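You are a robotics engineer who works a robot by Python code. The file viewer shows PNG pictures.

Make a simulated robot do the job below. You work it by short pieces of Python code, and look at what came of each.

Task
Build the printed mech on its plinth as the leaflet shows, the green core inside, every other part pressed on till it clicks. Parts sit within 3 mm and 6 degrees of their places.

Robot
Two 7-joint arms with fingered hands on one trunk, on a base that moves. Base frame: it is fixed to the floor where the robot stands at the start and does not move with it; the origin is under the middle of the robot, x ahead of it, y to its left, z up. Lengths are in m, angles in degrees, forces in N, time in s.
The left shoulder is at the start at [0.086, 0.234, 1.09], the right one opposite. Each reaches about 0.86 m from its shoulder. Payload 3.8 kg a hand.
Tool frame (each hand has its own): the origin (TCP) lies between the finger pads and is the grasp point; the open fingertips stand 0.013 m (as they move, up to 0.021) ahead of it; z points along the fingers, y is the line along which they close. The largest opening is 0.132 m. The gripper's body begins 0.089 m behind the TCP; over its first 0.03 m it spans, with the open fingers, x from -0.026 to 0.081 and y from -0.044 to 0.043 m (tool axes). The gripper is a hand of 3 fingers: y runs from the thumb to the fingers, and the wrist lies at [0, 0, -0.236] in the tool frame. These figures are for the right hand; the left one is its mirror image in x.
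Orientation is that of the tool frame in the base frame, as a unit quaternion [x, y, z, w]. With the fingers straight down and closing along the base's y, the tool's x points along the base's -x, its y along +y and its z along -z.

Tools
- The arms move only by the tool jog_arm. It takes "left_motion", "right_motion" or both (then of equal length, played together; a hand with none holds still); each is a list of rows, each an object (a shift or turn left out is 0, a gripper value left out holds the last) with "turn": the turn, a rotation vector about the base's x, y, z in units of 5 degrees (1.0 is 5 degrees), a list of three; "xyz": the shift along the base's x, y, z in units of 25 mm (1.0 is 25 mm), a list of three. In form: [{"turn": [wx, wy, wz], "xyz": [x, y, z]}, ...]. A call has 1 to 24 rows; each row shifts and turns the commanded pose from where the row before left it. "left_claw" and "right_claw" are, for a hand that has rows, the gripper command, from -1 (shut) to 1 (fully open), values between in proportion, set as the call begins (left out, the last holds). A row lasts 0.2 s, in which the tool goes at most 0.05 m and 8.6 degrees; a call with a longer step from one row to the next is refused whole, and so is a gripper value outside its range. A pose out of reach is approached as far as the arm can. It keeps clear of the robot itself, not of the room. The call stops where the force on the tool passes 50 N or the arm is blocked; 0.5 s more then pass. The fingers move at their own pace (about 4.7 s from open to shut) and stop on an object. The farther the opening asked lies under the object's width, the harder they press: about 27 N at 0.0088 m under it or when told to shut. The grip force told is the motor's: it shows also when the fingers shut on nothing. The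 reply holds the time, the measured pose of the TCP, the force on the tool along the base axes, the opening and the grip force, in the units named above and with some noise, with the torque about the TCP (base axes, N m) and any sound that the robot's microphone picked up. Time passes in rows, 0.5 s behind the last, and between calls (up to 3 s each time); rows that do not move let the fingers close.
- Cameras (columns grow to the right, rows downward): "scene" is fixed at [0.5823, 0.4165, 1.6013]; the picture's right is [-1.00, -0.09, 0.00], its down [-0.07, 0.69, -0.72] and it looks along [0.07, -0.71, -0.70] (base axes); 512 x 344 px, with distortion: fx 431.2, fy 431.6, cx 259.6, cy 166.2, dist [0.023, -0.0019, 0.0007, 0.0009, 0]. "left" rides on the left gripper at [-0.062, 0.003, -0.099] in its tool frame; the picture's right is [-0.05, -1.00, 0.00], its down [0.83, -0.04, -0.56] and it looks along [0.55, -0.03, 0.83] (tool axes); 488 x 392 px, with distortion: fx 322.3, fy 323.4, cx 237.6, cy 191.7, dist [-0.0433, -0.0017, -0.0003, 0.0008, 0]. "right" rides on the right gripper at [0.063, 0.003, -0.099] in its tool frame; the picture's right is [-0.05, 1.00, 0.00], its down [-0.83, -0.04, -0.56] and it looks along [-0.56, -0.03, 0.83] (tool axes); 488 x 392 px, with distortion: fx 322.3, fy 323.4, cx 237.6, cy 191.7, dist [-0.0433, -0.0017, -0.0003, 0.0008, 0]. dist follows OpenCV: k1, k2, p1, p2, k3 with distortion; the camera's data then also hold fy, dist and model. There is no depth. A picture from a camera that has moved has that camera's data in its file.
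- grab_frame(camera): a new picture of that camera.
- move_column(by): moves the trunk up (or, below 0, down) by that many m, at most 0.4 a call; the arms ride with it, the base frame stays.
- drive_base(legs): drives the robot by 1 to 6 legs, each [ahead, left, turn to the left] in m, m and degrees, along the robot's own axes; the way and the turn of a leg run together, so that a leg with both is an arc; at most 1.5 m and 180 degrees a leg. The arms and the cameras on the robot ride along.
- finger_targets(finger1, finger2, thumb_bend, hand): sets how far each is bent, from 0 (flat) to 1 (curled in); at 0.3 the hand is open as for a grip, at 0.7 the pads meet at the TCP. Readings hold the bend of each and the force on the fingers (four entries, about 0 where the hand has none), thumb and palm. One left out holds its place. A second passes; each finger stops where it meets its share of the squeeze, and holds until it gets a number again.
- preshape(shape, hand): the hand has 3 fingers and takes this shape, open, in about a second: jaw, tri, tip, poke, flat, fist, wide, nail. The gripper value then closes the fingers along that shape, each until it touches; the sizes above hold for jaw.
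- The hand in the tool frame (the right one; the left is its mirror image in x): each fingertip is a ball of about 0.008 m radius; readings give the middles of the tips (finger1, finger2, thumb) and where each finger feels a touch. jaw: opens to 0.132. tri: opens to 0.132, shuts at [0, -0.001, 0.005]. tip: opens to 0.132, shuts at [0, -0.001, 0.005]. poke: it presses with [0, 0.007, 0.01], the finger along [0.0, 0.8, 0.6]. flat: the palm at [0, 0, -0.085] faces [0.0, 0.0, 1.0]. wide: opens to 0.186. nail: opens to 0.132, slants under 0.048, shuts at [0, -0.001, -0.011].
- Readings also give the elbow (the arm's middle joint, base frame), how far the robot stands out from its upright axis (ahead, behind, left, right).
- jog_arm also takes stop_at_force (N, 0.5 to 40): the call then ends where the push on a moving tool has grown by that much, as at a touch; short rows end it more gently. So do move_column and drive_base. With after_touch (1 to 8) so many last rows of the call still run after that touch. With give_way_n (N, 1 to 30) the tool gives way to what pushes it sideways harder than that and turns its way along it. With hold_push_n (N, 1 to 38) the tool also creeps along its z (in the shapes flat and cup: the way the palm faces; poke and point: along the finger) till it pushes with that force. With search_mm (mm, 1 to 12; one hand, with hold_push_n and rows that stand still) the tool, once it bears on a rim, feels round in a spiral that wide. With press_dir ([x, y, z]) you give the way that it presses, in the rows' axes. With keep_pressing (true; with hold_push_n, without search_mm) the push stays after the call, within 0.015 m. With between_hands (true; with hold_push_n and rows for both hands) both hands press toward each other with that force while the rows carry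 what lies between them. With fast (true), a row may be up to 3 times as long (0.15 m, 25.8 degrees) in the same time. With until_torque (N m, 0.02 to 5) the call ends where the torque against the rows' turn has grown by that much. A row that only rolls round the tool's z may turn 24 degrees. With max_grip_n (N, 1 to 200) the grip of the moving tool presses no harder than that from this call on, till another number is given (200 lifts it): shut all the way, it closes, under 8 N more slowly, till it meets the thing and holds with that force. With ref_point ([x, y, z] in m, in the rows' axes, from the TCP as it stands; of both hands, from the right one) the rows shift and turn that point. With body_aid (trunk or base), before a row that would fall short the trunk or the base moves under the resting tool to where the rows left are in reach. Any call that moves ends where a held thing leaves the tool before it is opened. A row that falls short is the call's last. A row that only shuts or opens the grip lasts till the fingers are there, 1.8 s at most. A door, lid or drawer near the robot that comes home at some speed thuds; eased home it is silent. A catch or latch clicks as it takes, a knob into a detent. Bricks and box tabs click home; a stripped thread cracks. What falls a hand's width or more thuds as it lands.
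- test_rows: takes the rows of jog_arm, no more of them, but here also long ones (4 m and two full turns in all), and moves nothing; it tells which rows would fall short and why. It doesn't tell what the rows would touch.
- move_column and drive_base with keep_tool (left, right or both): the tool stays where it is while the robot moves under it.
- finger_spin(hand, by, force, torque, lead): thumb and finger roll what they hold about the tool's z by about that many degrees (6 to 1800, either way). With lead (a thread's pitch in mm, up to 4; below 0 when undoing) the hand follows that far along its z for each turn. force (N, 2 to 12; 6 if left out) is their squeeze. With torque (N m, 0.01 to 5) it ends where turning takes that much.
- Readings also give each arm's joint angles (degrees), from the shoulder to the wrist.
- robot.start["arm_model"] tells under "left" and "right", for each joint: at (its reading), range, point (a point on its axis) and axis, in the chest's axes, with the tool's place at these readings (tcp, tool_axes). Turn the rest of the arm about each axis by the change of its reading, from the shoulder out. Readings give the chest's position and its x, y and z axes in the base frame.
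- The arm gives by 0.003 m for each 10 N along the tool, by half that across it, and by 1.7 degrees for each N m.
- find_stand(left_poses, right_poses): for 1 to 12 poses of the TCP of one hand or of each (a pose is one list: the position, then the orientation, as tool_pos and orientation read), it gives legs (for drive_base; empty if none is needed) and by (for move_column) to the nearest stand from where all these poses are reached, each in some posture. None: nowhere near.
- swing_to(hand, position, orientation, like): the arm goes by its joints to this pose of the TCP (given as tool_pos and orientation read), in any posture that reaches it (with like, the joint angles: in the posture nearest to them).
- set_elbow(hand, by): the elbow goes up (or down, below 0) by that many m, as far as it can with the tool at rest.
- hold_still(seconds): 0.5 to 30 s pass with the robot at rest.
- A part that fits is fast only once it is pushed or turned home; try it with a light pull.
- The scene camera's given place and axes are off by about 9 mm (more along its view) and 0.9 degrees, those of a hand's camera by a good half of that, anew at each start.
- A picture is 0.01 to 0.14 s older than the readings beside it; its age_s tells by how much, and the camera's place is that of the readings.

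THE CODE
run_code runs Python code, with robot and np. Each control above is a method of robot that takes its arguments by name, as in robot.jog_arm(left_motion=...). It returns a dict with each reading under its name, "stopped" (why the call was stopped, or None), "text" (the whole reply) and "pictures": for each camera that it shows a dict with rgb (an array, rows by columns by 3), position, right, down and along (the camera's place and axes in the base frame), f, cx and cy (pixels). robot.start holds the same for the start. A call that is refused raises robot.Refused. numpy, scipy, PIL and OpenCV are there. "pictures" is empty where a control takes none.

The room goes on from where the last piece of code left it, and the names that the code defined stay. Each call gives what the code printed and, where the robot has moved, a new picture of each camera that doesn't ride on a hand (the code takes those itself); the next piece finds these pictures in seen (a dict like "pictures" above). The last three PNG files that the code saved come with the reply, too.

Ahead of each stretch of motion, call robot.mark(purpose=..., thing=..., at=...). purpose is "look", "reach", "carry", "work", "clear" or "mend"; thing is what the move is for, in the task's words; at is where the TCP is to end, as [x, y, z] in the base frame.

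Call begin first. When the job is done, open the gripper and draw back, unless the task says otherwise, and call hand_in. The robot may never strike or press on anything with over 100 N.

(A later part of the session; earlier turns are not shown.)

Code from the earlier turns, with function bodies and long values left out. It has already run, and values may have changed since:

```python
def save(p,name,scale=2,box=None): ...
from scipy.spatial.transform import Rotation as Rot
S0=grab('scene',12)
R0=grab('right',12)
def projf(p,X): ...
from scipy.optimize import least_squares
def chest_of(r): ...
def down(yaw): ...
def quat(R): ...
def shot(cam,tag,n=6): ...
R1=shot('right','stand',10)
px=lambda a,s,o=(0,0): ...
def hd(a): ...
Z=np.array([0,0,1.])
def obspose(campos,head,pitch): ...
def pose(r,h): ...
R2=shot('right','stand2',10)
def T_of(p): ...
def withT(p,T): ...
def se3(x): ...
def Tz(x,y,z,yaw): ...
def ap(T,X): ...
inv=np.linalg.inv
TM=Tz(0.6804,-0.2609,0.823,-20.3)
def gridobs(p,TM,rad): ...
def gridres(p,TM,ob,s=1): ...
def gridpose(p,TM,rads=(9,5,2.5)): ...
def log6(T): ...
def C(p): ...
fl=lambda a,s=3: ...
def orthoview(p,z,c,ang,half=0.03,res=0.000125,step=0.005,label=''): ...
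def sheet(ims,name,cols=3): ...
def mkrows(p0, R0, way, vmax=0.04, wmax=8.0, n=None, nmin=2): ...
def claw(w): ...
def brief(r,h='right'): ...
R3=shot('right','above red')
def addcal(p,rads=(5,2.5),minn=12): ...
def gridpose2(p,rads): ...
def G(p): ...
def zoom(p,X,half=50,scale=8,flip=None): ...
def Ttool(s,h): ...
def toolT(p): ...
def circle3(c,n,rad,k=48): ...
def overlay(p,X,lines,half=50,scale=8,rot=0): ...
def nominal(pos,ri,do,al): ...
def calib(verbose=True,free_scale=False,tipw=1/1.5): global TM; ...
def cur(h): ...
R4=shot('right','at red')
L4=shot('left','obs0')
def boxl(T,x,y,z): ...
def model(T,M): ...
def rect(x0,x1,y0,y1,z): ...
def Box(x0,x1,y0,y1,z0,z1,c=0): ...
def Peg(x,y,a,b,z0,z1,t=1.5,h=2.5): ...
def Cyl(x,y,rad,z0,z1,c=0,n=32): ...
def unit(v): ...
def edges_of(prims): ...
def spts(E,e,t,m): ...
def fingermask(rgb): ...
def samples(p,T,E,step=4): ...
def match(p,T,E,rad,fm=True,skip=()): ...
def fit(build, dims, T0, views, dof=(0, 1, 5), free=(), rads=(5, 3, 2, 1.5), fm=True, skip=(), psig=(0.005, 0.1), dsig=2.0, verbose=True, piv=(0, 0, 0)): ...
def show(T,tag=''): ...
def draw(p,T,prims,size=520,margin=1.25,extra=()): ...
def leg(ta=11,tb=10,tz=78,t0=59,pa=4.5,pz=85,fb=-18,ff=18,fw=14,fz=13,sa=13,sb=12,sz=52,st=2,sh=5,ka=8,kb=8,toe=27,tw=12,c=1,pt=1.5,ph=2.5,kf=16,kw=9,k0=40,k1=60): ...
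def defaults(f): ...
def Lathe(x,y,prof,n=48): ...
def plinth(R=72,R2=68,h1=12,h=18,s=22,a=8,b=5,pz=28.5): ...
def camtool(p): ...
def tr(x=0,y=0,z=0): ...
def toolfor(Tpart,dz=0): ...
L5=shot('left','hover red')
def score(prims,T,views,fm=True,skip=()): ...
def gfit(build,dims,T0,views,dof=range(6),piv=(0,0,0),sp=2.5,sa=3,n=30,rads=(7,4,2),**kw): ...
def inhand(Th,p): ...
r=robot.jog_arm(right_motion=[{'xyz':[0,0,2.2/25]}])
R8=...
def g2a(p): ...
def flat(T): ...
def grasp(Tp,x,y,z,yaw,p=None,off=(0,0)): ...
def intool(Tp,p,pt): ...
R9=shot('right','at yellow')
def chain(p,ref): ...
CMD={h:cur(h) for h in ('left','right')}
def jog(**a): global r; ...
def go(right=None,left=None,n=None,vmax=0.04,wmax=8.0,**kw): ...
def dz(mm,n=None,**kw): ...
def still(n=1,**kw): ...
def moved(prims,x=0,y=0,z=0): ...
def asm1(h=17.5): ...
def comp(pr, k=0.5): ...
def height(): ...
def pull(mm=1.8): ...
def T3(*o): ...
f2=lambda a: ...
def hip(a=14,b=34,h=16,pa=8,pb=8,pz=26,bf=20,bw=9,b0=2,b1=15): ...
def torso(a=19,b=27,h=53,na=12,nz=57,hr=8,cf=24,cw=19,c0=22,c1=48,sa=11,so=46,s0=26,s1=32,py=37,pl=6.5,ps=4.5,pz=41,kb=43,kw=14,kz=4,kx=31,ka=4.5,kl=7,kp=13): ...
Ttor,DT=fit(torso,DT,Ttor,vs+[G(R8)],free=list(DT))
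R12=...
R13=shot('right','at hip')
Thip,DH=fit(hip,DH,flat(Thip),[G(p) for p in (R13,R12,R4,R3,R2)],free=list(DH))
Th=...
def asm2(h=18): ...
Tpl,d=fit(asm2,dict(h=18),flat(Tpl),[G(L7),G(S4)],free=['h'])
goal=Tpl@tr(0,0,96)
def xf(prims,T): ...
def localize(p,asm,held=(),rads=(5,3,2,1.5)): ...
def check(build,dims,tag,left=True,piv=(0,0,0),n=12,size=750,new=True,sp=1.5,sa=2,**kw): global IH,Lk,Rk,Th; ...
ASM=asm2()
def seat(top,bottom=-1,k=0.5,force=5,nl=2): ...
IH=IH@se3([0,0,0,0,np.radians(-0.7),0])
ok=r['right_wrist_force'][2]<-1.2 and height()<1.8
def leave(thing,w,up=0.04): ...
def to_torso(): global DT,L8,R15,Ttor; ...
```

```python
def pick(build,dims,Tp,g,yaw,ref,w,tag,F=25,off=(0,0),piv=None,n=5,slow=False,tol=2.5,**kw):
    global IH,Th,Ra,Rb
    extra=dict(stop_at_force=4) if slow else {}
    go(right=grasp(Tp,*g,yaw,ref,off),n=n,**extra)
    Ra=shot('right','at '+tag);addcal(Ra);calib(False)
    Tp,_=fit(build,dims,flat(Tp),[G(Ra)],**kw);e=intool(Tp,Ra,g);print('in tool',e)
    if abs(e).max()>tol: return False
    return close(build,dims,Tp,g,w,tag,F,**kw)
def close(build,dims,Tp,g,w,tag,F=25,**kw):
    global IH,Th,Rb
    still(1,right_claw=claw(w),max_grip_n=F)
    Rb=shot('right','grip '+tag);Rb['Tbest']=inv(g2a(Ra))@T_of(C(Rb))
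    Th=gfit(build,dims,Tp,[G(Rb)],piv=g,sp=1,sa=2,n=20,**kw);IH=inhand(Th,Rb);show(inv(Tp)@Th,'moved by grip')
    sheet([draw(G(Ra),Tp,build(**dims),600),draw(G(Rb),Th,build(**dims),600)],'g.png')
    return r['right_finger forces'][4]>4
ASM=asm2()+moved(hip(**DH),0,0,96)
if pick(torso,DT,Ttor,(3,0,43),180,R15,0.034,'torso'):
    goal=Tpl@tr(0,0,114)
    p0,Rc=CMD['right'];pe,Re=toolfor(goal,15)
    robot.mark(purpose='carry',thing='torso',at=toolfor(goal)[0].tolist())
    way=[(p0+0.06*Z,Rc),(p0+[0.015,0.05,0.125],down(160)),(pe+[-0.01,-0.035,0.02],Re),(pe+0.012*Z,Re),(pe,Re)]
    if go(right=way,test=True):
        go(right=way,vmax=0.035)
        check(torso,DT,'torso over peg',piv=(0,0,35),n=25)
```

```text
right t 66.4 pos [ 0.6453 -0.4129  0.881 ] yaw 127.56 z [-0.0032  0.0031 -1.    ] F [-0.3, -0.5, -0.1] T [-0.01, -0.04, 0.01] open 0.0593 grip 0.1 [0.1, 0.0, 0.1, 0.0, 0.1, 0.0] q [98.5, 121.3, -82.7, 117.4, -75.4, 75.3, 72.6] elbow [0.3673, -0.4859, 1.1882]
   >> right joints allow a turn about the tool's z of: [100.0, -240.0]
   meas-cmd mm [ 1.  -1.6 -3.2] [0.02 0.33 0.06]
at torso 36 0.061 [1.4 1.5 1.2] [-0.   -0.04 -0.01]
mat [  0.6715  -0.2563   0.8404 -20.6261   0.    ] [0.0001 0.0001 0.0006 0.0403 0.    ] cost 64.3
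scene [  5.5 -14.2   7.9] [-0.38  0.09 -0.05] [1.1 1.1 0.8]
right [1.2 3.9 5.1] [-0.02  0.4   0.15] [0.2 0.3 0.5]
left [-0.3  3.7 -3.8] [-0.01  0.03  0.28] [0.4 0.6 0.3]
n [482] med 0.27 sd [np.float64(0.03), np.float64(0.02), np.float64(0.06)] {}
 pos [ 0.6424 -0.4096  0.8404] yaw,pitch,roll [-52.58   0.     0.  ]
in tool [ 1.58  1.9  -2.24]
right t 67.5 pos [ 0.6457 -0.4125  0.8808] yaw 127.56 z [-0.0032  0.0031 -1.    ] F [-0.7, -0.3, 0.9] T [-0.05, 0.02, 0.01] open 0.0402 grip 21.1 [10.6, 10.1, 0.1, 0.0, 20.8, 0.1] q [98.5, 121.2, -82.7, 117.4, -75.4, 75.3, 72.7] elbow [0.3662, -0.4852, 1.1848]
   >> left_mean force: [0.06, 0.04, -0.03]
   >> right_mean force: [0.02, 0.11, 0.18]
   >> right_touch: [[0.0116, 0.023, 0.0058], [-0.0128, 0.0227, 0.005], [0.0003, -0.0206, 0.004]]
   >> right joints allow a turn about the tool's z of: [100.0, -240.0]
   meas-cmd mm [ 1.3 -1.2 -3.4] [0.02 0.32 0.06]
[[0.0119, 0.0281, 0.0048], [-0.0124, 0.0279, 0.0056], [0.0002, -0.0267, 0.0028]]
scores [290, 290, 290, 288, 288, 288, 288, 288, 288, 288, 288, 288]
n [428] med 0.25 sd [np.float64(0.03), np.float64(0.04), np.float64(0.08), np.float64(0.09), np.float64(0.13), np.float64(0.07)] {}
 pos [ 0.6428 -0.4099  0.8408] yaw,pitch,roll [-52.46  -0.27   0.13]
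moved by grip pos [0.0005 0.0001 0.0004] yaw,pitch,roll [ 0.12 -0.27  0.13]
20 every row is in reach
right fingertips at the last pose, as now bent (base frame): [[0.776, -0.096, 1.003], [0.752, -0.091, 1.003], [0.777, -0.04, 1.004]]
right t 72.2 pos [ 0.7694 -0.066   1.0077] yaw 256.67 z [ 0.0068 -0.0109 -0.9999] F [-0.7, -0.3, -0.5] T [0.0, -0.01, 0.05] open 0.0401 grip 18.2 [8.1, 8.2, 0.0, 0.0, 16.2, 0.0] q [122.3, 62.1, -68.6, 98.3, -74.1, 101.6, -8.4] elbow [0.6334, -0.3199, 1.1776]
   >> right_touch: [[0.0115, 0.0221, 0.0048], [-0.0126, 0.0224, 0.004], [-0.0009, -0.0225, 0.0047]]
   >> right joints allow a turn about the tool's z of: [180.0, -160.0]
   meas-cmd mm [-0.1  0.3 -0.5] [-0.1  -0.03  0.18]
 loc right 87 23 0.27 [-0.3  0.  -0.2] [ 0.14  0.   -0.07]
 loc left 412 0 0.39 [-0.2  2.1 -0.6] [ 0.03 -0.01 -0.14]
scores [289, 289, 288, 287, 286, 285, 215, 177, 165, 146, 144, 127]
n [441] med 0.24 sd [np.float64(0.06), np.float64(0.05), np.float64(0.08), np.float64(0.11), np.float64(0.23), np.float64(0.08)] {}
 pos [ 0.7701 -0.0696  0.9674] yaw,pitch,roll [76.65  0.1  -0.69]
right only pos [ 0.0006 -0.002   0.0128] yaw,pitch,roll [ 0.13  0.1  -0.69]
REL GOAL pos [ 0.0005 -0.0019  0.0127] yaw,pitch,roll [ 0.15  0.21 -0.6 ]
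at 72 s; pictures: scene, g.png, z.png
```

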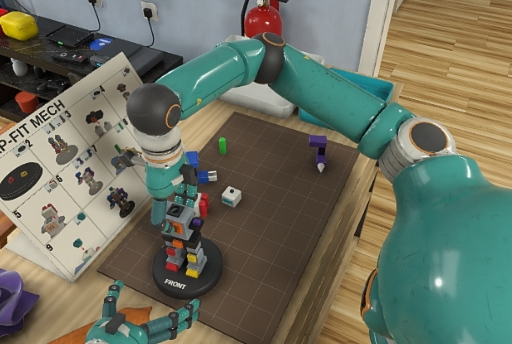

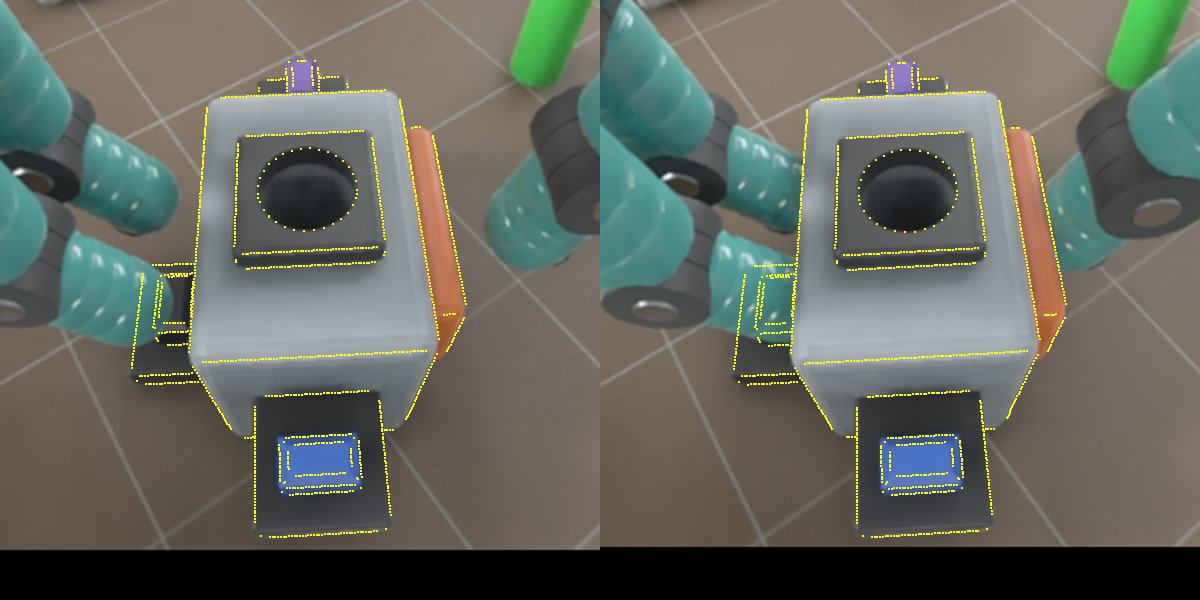

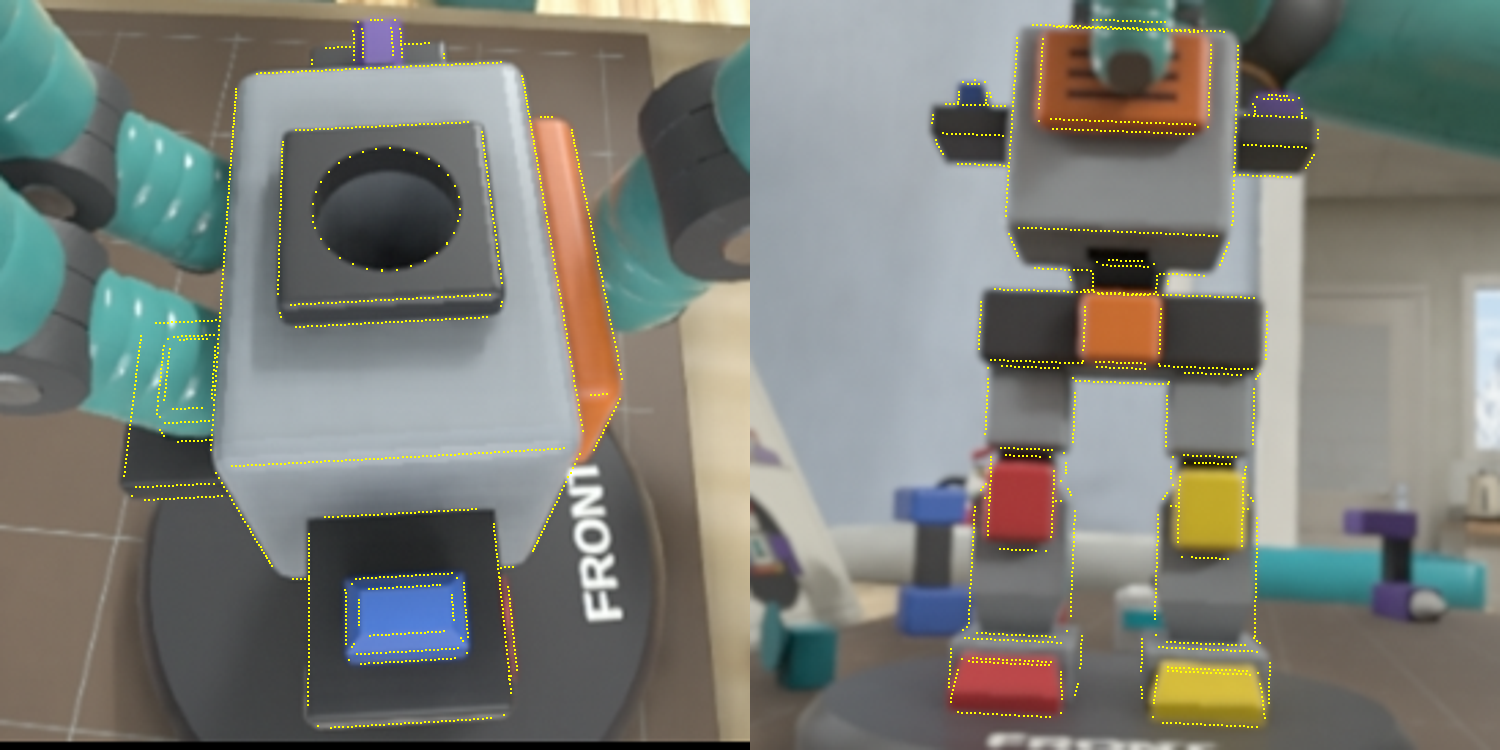

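```python
def upd_plinth(ps,held=()):
    global Tpl,goal
    prims=list(ASM)+list(held);rel=inv(Tpl)@goal;old=Tpl.copy()
    Tpl,_=fit(lambda:prims,{},flat(Tpl),ps,skip=list(range(len(ASM),len(prims))),verbose=False);goal=Tpl@rel;show(inv(old)@Tpl,'plinth change')
def gridcam(p): return withT(p,gridpose2(C(p),(4,2.5))[0])
upd_plinth([gridcam(Rk),C(Lk)],xf(torso(**DT),inv(Tpl)@Th))
check(torso,DT,'',piv=(0,0,35),new=False)
robot.mark(purpose='work',thing='torso',at=toolfor(goal)[0].tolist())
seat(12.5)
if height()<4: dz(-7,stop_at_force=22)
check(torso,DT,'torso pressed',piv=(0,0,35))
```

```text
plinth change pos [-0.0002 -0.0003 -0.0002] yaw,pitch,roll [0.01 0.   0.  ]
 loc right 84 23 0.23 [-0.1 -0.1 -0.3] [ 0.13 -0.   -0.03]
 loc left 413 0 0.39 [ 0.1  1.9 -0.8] [ 0.03 -0.01 -0.14]
scores [289, 289, 289, 289, 286, 198, 171, 129, 125, 96, 85, 84]
n [441] med 0.24 sd [np.float64(0.06), np.float64(0.05), np.float64(0.08), np.float64(0.11), np.float64(0.23), np.float64(0.08)] {}
 pos [ 0.7702 -0.0697  0.9673] yaw,pitch,roll [76.61  0.12 -0.68]
right only pos [ 0.0007 -0.0019  0.0129] yaw,pitch,roll [ 0.08  0.12 -0.68]
REL GOAL pos [ 0.0006 -0.0018  0.0129] yaw,pitch,roll [ 0.1   0.26 -0.59]
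right t 74.9 pos [ 0.7668 -0.0668  0.9944] yaw 256.67 z [ 0.0015 -0.0042 -1.    ] F [0.0, -1.9, -1.4] T [-0.03, 0.01, -0.01] open 0.0401 grip 18.5 [9.1, 8.8, 0.1, 0.0, 16.1, 0.0] q [120.8, 62.4, -68.7, 99.4, -74.6, 100.4, -8.0] elbow [0.6369, -0.3261, 1.1726]
   >> right_touch: [[0.0125, 0.0228, 0.0048], [-0.0127, 0.022, 0.0045], [-0.0006, -0.0223, 0.0042]]
   >> right joints allow a turn about the tool's z of: [180.0, -160.0]
   >> heard: snap
   >> stopped in row 10 (right hand): the force on the tool changed by as much as was asked; the commanded pose now lies on the row's line, as far along as the tool got
   meas-cmd mm [-0.2  0.3 -0.4] [-0.2  -0.28  0.19]
height -1.4
right t 76.5 pos [ 0.768  -0.0669  0.993 ] yaw 256.67 z [ 0.0035 -0.0044 -1.    ] F [-2.5, -2.5, 10.2] T [-0.1, 0.02, -0.01] open 0.0403 grip 18.9 [9.7, 9.8, 0.0, 0.0, 17.2, 0.1] q [120.6, 62.3, -68.6, 99.4, -74.9, 100.3, -8.1] elbow [0.6365, -0.3281, 1.169]
   >> right_touch: [[0.0112, 0.0234, 0.0044], [-0.0124, 0.0226, 0.0039], [0.0001, -0.0214, 0.0033]]
   >> right joints allow a turn about the tool's z of: [180.0, -160.0]
   meas-cmd mm [0.7 0.1 7.3] [ 0.04 -0.17 -0.06]
 loc right 91 23 0.22 [-0.4 -0.2  0.5] [ 0.03 -0.03 -0.1 ]
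 loc left 388 0 0.34 [ 0.8  0.3 -0.7] [ 0.04  0.   -0.24]
scores [281, 281, 274, 273, 183, 172, 162, 128, 118, 101, 93, 90]
n [447] med 0.24 sd [np.float64(0.05), np.float64(0.04), np.float64(0.07), np.float64(0.11), np.float64(0.2), np.float64(0.09)] {}
 pos [ 0.7685 -0.0702  0.9552] yaw,pitch,roll [76.52  0.11 -0.24]
right only pos [-0.0002 -0.0002  0.0008] yaw,pitch,roll [-0.01  0.11 -0.24]
REL GOAL pos [-0.0004 -0.0002  0.0008] yaw,pitch,roll [ 0.04  0.32 -0.27]
at 77 s; pictures: scene, z.png
```

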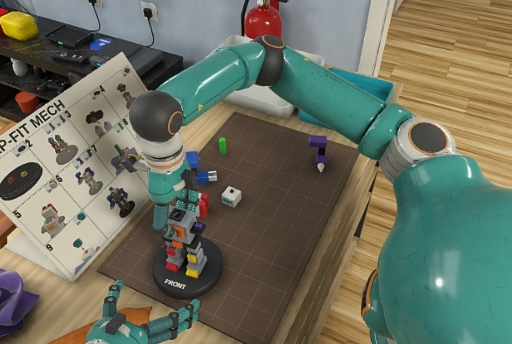

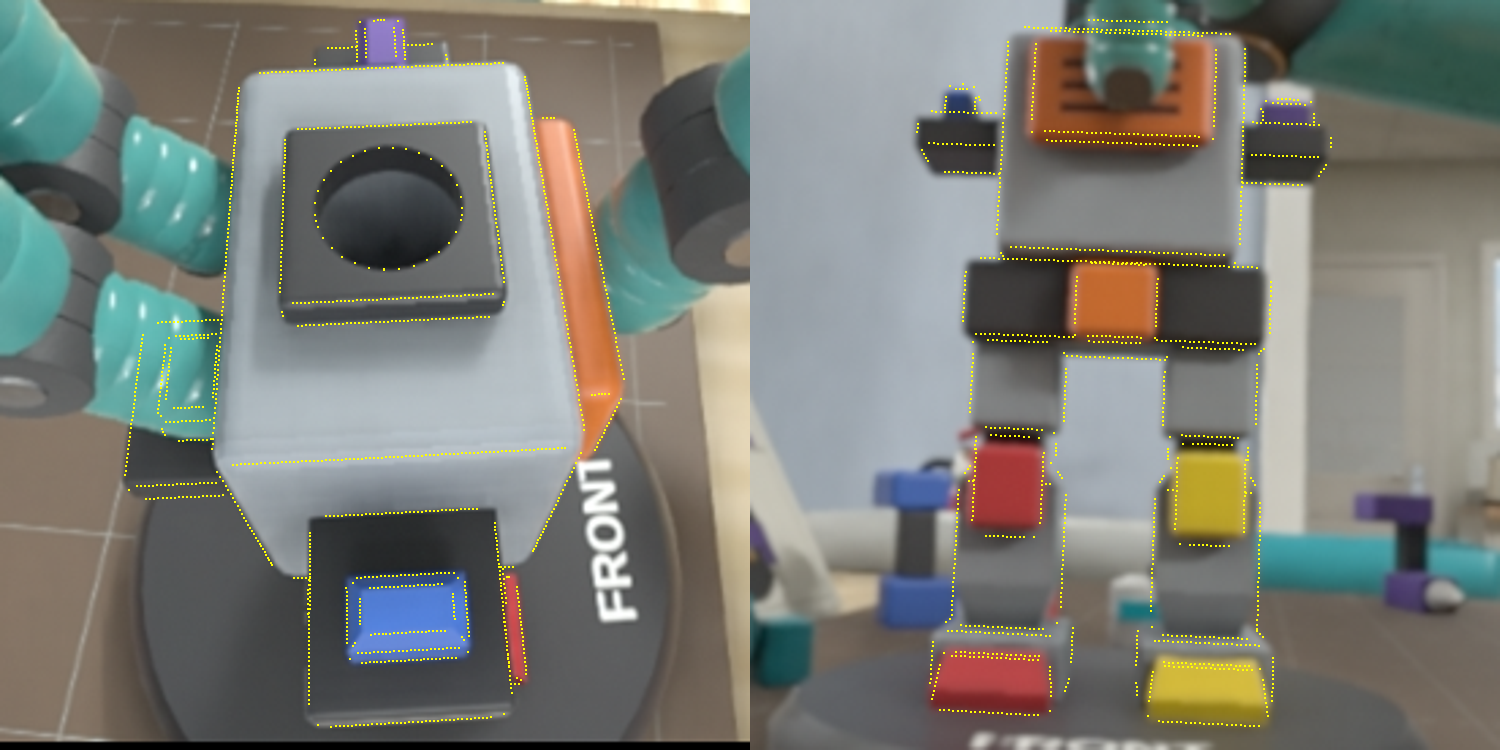

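```python
pull(3.0);print(height())
zm=TM[2,3];s6=lambda a:px(a,6,(140,95))
print('backpack');k1=T3((R2,fl((626,573))),(S0,s6((297,657))));k2=T3((R2,fl((709,573))),(S0,s6((322,586))))
T3((R2,fl((640,614))),(S0,s6((376,646))));T3((R2,fl((686,616))),(S0,s6((388,603))))
print('blue');b1=T3((R2,fl((872,498))),(S0,s6((310,370))),(R1,fl((470,370))))
print('purple');u1=T3((R1,fl((858,800))),(S0,s6((1067,262))))
print('head');h1=T3((R2,fl((746,731))),(S0,s6((551,572))),(R8,f2((304,119))))
print('teal');t1=T3((R2,fl((586,503))),(S0,s6((132,740))))
kc=(k1+k2)/2
sheet([orthoview(G(p),z,X,a,half=0.05,res=0.05/240) for p,z,X,a in ((R2,kc[2],kc,0),(S0,kc[2],kc,0),(R2,b1[2],b1,190),(S0,zm+0.018,b1,190),(R1,u1[2],u1,90),(R1,zm+0.018,u1,90))],'o.png')
sheet([zoom(G(p),X,hh,240//hh)[0].rotate(180) for p,X,hh in ((L4,kc-0.02*Z,30),(R3,kc-0.02*Z,30),(L5,b1-0.04*Z,30),(R3,b1-0.04*Z,48),(L5,u1-0.04*Z,24),(L5,t1-0.005*Z,24))],'z.png')
```

```text
right t 77.4 pos [ 0.7685 -0.0671  0.9952] yaw 256.56 z [-0.0029 -0.0077 -1.    ] F [-1.0, 0.1, -6.2] T [-0.01, -0.01, 0.02] open 0.0396 grip 18.0 [8.1, 8.3, 0.0, 0.1, 16.1, 0.0] q [120.9, 62.2, -68.5, 99.0, -74.6, 100.8, -8.3] elbow [0.6351, -0.3284, 1.171]
   >> right_touch: [[0.0116, 0.0229, 0.0058], [-0.0123, 0.0228, 0.0051], [-0.0003, -0.023, 0.0039]]
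   >> right joints allow a turn about the tool's z of: [180.0, -160.0]
   meas-cmd mm [ 2.5 -0.9 -0.5] [ 0.01  0.2  -0.01]
3.2761994181749325
backpack
[ 0.7885 -0.2015  0.8803] h 39.9 [[-0.2, 0.6], [0.3, 0.3]]
[ 0.7891 -0.2417  0.8762] h 35.8 [[0.1, -0.4], [-0.2, -0.2]]
[ 0.7617 -0.2094  0.8818] h 41.4 [[0.1, -0.4], [-0.2, -0.2]]
[ 0.7612 -0.2313  0.8808] h 40.4 [[0.1, -0.2], [-0.1, -0.1]]
blue
[ 0.8067 -0.3227  0.9094] h 69.1 [[-1.2, -1.1], [-0.1, 0.3], [1.1, 0.9]]
purple
[ 0.5097 -0.4169  0.9093] h 68.9 [[-0.0, 0.5], [0.2, 0.1]]
head
[ 0.7037 -0.2591  0.8737] h 33.4 [[0.1, -0.4], [-0.1, -0.2], [0.4, -0.1]]
teal
[ 0.8471 -0.1737  0.8614] h 21.0 [[0.1, -0.4], [-0.2, -0.2]]
at 77 s; pictures: scene, o.png, z.png
```

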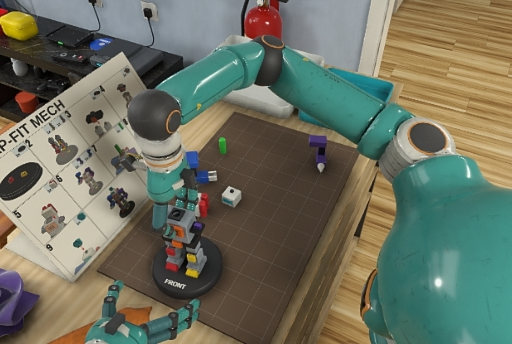

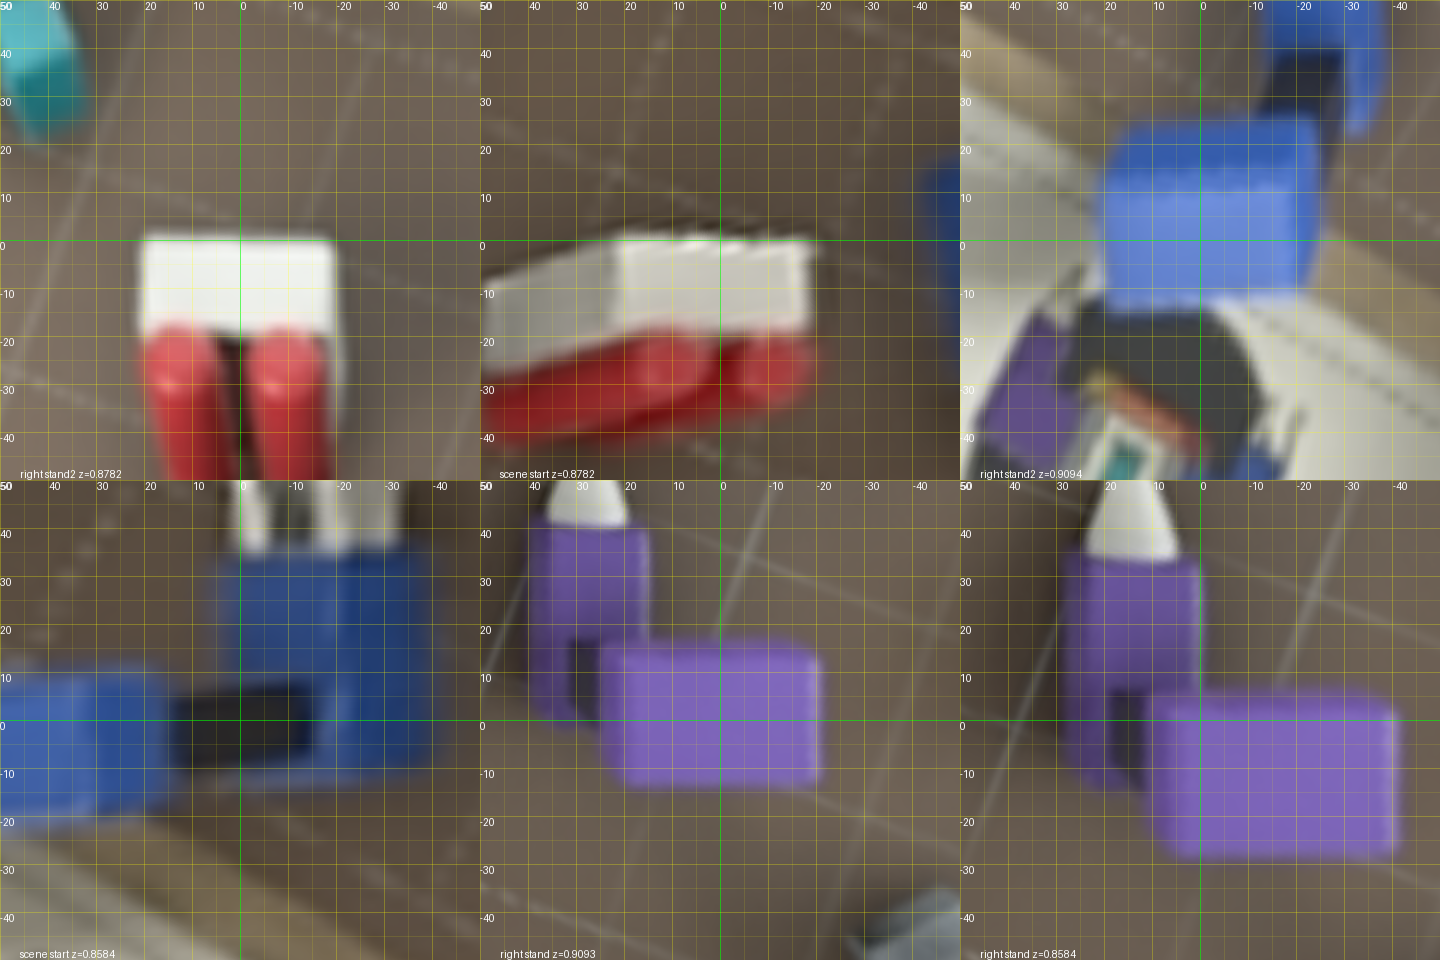

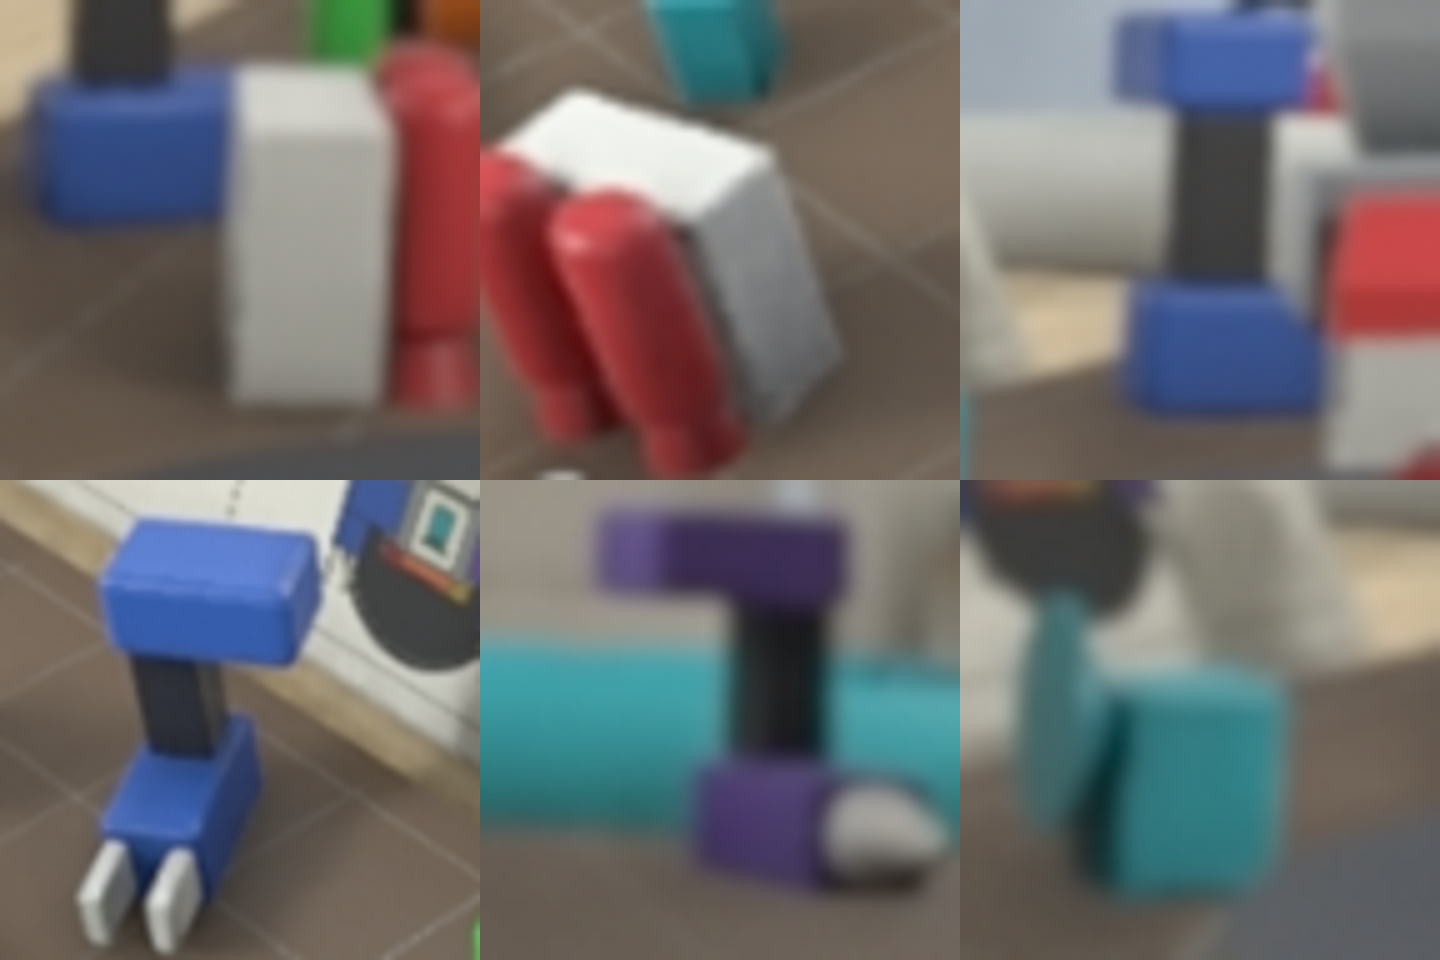

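```python
def pack(a=10,b=20,h=39,tx=17,ty=11,rr=8,t0=9,t1=42,nr=6): return [Box(-a,a,-b,b,0,h,1)]+[Lathe(-tx,s*ty,[(rr-2,t0),(rr,t0+2),(rr,t1-2),(rr-2,t1)],24) for s in (1,-1)]+[Cyl(-tx,s*ty,nr,0,t0,0,24) for s in (1,-1)]
def arm(s,a=14,o=12,i=30,z0=51,z1=69,ua=7.5,ub=7.5,fb=11,ff=35,fw=11,fz=22,c=2):
    y=sorted([-s*o,s*i]);return [Box(-a,a,y[0],y[1],z0,z1,c),Box(-ua,ua,-ub,ub,fz,z0,0.8),Box(-fb,ff,-fw,fw,0,fz,1.5)]
def armB(**k): return arm(1,**k)+[Box(35,54,3,9,3,19,1),Box(35,54,-9,-3,3,19,1)]
def armP(**k):
    V,c=Lathe(0,0,[(9.5,0),(1,24)],24);return arm(-1,**k)+[(V[...,[2,0,1]]+[35,0,11],0)]
def head(a=16,b=16,h=27,pa=3.5,pb=3.5,pz=34,vw=11,v0=11,v1=20,vf=1.5): return [Box(-a,a,-b,b,0,h,1.5),Peg(0,0,pa,pb,h,pz,1.2,1.5),Box(a,a+vf,-vw,vw,v0,v1,0.3)]
DK=defaults(pack);DA={k:v for k,v in defaults(arm).items() if k!='s'};DD=defaults(head)
ims=[]
vs=[G(p) for p in (R2,R3,L4,S0,R1,R0)]
Tpk,DK=fit(pack,DK,Tz(0.7795,-0.2205,zm,-1),vs,free=list(DK));Tpk,DK=fit(pack,DK,Tpk,vs,free=list(DK));ims+=[draw(p,Tpk,pack(**DK),370) for p in vs[:4]]
vs=[G(p) for p in (R2,R3,L4,R15,S0,R1,R0)]
Tbl=gfit(armB,DA,Tz(0.804,-0.314,zm,185),vs,dof=(0,1,5),n=12)
Tbl,DA=fit(armB,DA,Tbl,vs,free=list(DA));Tbl,DA=fit(armB,DA,Tbl,vs,free=list(DA));ims+=[draw(p,Tbl,armB(**DA),370) for p in vs[:4]]
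vs=[G(p) for p in (R1,R3,L4,S0,R0)]
Tpu=gfit(armP,DA,Tz(0.50,-0.417,zm,90),vs,dof=(0,1,5),n=12);ims+=[draw(p,Tpu,armP(**DA),370) for p in vs[:4]]
vs=[G(p) for p in (R2,R9,L4,S0,R1,R8)]
Thd=gfit(head,DD,Tz(0.7037,-0.259,zm,65),vs,dof=(0,1,5),n=12,fm=False)
Thd,DD=fit(head,DD,Thd,vs,free=list(DD),fm=False);Thd,DD=fit(head,DD,Thd,vs,free=list(DD),fm=False);ims+=[draw(p,Thd,head(**DD),370) for p in vs[:4]]
sheet(ims,'z.png',4)
```

```text
n [162, 187, 122, 140, 171, 169] med 0.28 sd [np.float64(0.2), np.float64(0.16), np.float64(0.44)] {'a': 10.3, 'b': 20.0, 'h': 38.2, 'tx': 17.0, 'ty': 10.9, 'rr': 7.9, 't0': 8.3, 't1': 41.7, 'nr': 7.6}
 pos [ 0.7793 -0.2207  0.8404] yaw,pitch,roll [-2.38  0.    0.  ]
n [164, 187, 122, 140, 172, 169] med 0.28 sd [np.float64(0.2), np.float64(0.16), np.float64(0.44)] {'a': 10.3, 'b': 20.1, 'h': 38.2, 'tx': 17.0, 'ty': 10.8, 'rr': 7.9, 't0': 8.3, 't1': 41.7, 'nr': 7.6}
 pos [ 0.7793 -0.2207  0.8404] yaw,pitch,roll [-2.38  0.    0.  ]
scores [199, 180, 180, 180, 180, 180, 180, 180, 179, 179, 178, 168]
n [62, 99, 48, 116, 43, 56, 48] med 0.32 sd [np.float64(0.2), np.float64(0.17), np.float64(0.35)] {}
 pos [ 0.8044 -0.3111  0.8404] yaw,pitch,roll [-164.51    0.      0.  ]
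n [73, 108, 58, 142, 39, 66, 61] med 0.23 sd [np.float64(0.2), np.float64(0.12), np.float64(0.3)] {'a': 14.0, 'o': 8.6, 'i': 33.1, 'z0': 52.7, 'z1': 69.1, 'ua': 7.5, 'ub': 8.0, 'fb': 13.7, 'ff': 35.2, 'fw': 11.9, 'fz': 21.8, 'c': 0.9}
 pos [ 0.8038 -0.3109  0.8404] yaw,pitch,roll [-164.9    0.     0. ]
n [73, 109, 58, 141, 39, 68, 61] med 0.22 sd [np.float64(0.2), np.float64(0.12), np.float64(0.3)] {'a': 14.0, 'o': 8.6, 'i': 33.1, 'z0': 52.8, 'z1': 69.0, 'ua': 7.5, 'ub': 8.0, 'fb': 13.8, 'ff': 35.3, 'fw': 11.9, 'fz': 21.9, 'c': 0.8}
 pos [ 0.8038 -0.3109  0.8404] yaw,pitch,roll [-165.02    0.      0.  ]
scores [218, 218, 218, 218, 218, 218, 218, 218, 218, 218, 218, 218]
n [91, 91, 47, 53, 79] med 0.29 sd [np.float64(0.12), np.float64(0.11), np.float64(0.24)] {}
 pos [ 0.4976 -0.4171  0.8404] yaw,pitch,roll [90.61  0.    0.  ]
scores [128, 128, 128, 127, 127, 127, 127, 127, 116, 112, 111, 104]
n [42, 75, 53, 40, 39, 64] med 0.37 sd [np.float64(0.18), np.float64(0.16), np.float64(1.03)] {}
 pos [ 0.7039 -0.256   0.8404] yaw,pitch,roll [64.38  0.    0.  ]
n [49, 84, 56, 40, 43, 77] med 0.2 sd [np.float64(0.15), np.float64(0.14), np.float64(0.74)] {'a': 16.9, 'b': 16.9, 'h': 28.0, 'pa': 0.2, 'pb': 3.7, 'pz': 34.2, 'vw': 12.6, 'v0': 12.1, 'v1': 19.3, 'vf': 1.2}
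 pos [ 0.7049 -0.2559  0.8404] yaw,pitch,roll [65.61  0.    0.  ]
n [50, 84, 57, 39, 43, 76] med 0.19 sd [np.float64(0.15), np.float64(0.14), np.float64(0.74)] {'a': 17.0, 'b': 16.9, 'h': 28.0, 'pa': 0.1, 'pb': 3.1, 'pz': 34.9, 'vw': 12.6, 'v0': 12.1, 'v1': 19.3, 'vf': 1.1}
 pos [ 0.705  -0.2558  0.8404] yaw,pitch,roll [65.71  0.    0.  ]
at 77 s; pictures: z.png
```

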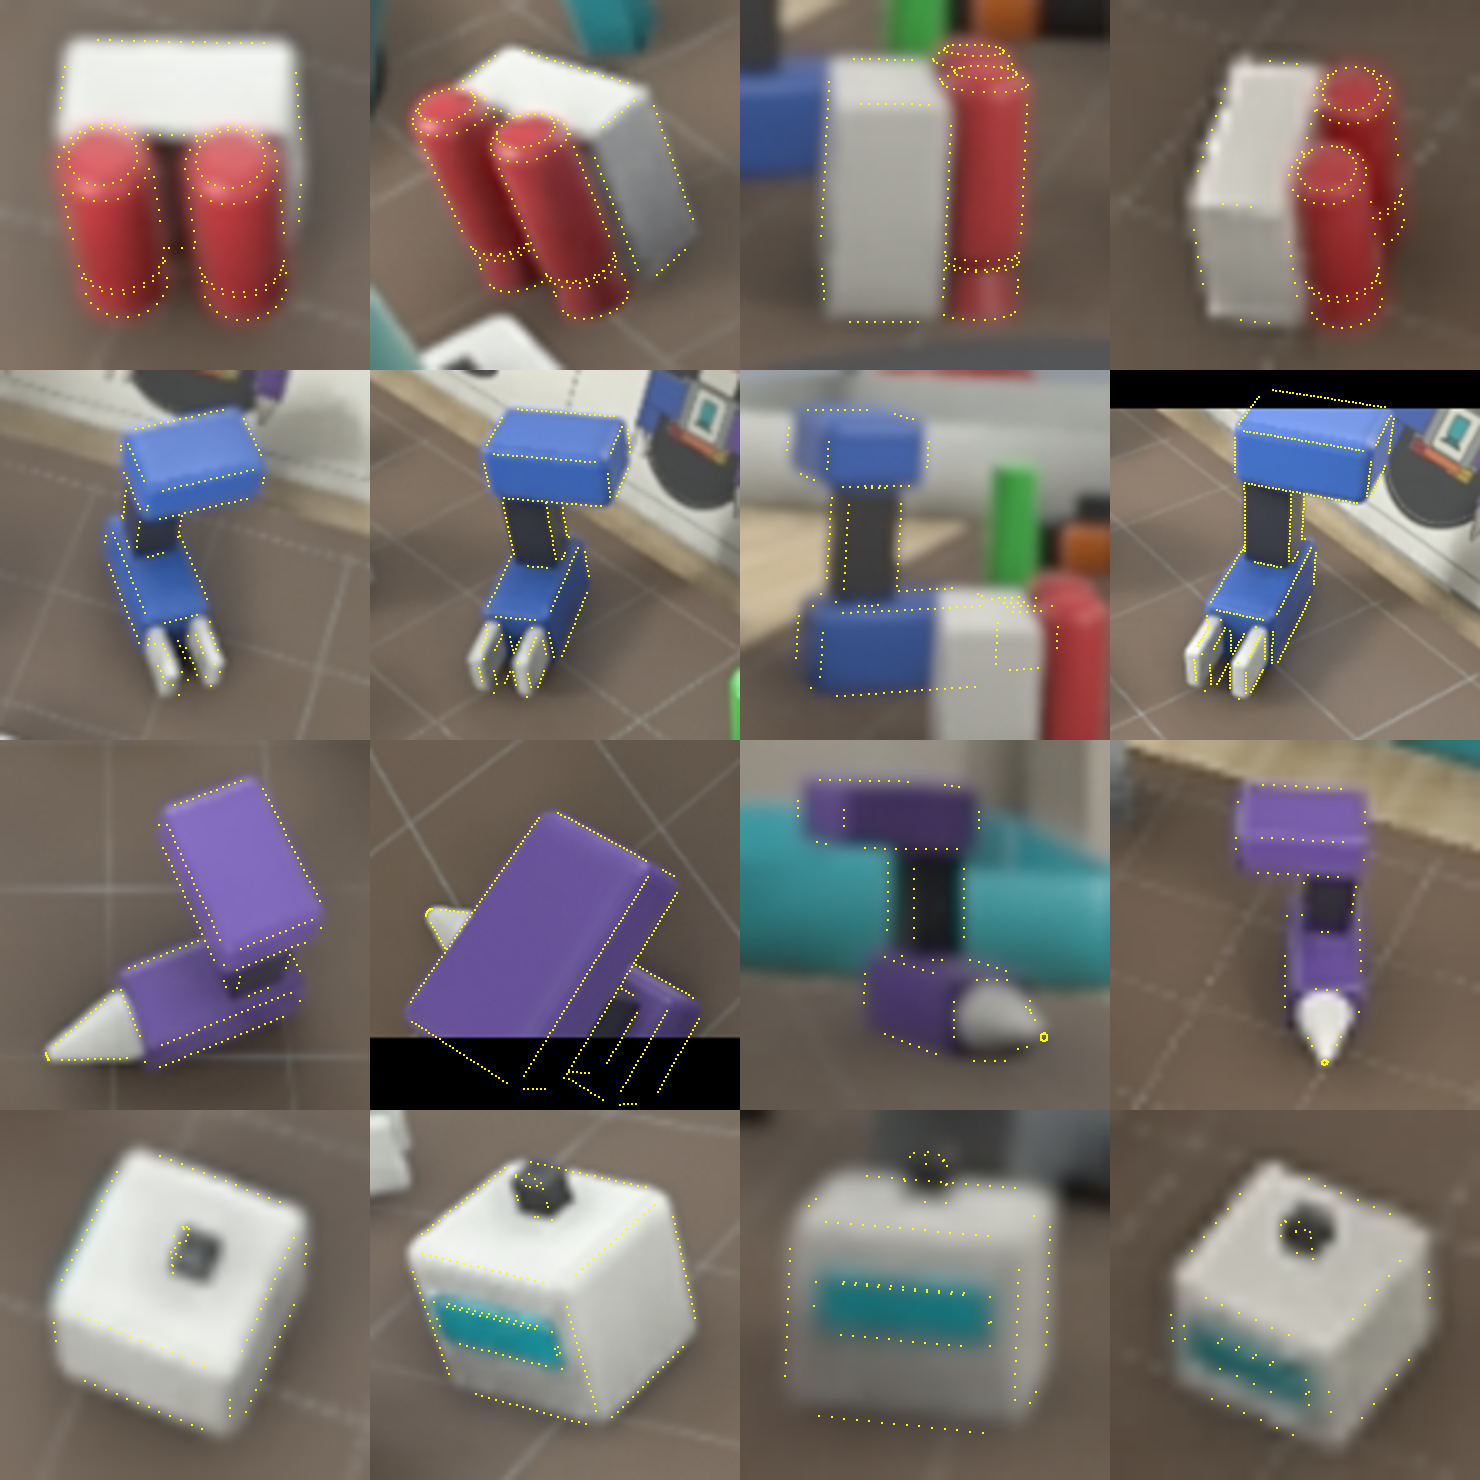

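```python
def tgrasp(Tp,c,Rl,p=None):
    A=np.eye(4);A[:3,:3]=Rl;A[:3,3]=np.array(c)*1e-3-0.0045*Rl[:,2];T=(g2a(p) if p is not None else np.eye(4))@Tp@A;return T[:3,3],T[:3,:3]
RK=Rot.from_euler('y',-30,degrees=True).as_matrix()@down(-90);print(RK)
ASM=asm2()+moved(hip(**DH),0,0,96)+moved(torso(**DT),0,0,114.3)
def leave(thing,w,up=0.04,back=1.0):
    robot.mark(purpose='clear',thing=thing,at=(CMD['right'][0]+up*Z).tolist())
    n=max(2,int(np.ceil((w-r['right_opening'])/0.028/0.2)))
    jog(right_motion=[{'xyz':[0,0,-back/25]}]+[{'xyz':[0,0,0]}]*(n-1),right_claw=claw(w))
leave('torso',0.058,back=1.5)
p0,Rc=CMD['right'];pg,Rg=tgrasp(Tpk,(-9,0,25),RK)
robot.mark(purpose='reach',thing='backpack',at=pg.tolist())
way=[(p0+0.042*Z,Rc),(p0+[-0.005,-0.07,0.042],Rot.from_matrix([Rc,Rg]).mean().as_matrix()),(pg+[0,0.005,0.12],Rg),(pg+0.04*Z,Rg)]
if r['right_opening']>0.052 and go(right=way,test=True):
    go(right=way,vmax=0.03)
    R16=shot('right','above pack');L9=shot('left','torso done');addcal(R16);calib(False)
    Tpk,DK=fit(pack,DK,flat(Tpk),[G(p) for p in (R16,R2,R3,L4)],free=list(DK))
    print(intool(Tpk,R16,(-9,0,65)))
    save(R16['rgb'][::-1,::-1],'r.png',2);sheet([draw(G(p),Tpk,pack(**DK),600) for p in (R16,)],'z.png')
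```

```text
[[ 0.866  0.     0.5  ]
 [ 0.    -1.     0.   ]
 [ 0.5    0.    -0.866]]
right t 78.6 pos [ 0.768  -0.0667  0.9961] yaw 256.56 z [-0.0027 -0.0057 -1.    ] F [0.5, -0.2, 0.5] T [-0.04, -0.01, -0.02] open 0.0572 grip 0.0 [0.1, 0.0, 0.1, 0.0, 0.0, 0.1] q [120.9, 62.2, -68.4, 99.1, -74.6, 100.7, -8.1] elbow [0.6358, -0.327, 1.1706]
   >> left_mean force: [-0.26, 0.06, -0.03]
   >> right_mean force: [-0.25, -0.55, -0.81]
   >> right joints allow a turn about the tool's z of: [180.0, -160.0]
   meas-cmd mm [0.7 0.7 2.6] [ 0.11  0.02 -0.01]
9 every row is in reach
right fingertips at the last pose, as now bent (base frame): [[0.781, -0.259, 0.912], [0.76, -0.258, 0.9], [0.773, -0.184, 0.907]]
right t 81.2 pos [ 0.7707 -0.2208  0.9119] yaw 267.56 z [ 0.4982 -0.0186 -0.8669] F [-0.2, 0.3, 0.3] T [0.04, 0.02, 0.01] open 0.0577 grip 0.1 [0.0, 0.0, 0.0, 0.0, 0.0, 0.0] q [102.7, 97.7, -72.8, 134.0, -109.0, 70.2, -17.6] elbow [0.4905, -0.4653, 1.1547]
   >> right joints allow a turn about the tool's z of: [190.0, -150.0]
   meas-cmd mm [1.4 1.5 2. ] [ 0.16 -0.03  0.  ]
above pack 42 0.058 [ 1.2 -0.7  1. ] [-0.07  0.1  -0.07]
mat [  0.6714  -0.2563   0.8399 -20.6356   0.    ] [0.0001 0.0001 0.0005 0.0387 0.    ] cost 70.2
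scene [  5.4 -13.9   8.1] [-0.38  0.09 -0.04] [1.1 1.1 0.7]
right [1.3 3.6 5.4] [-0.03  0.4   0.17] [0.2 0.3 0.4]
left [-0.3  3.3 -3.7] [-0.01  0.01  0.28] [0.4 0.5 0.3]
n [138, 161, 187, 127] med 0.28 sd [np.float64(0.07), np.float64(0.06), np.float64(0.2)] {'a': 10.0, 'b': 19.9, 'h': 38.2, 'tx': 16.9, 'ty': 10.9, 'rr': 8.0, 't0': 8.3, 't1': 41.7, 'nr': 7.7}
 pos [ 0.7794 -0.2207  0.8399] yaw,pitch,roll [-2.16  0.    0.  ]
[-3.36  0.96  6.4 ]
at 81 s; pictures: scene, r.png, z.png
```

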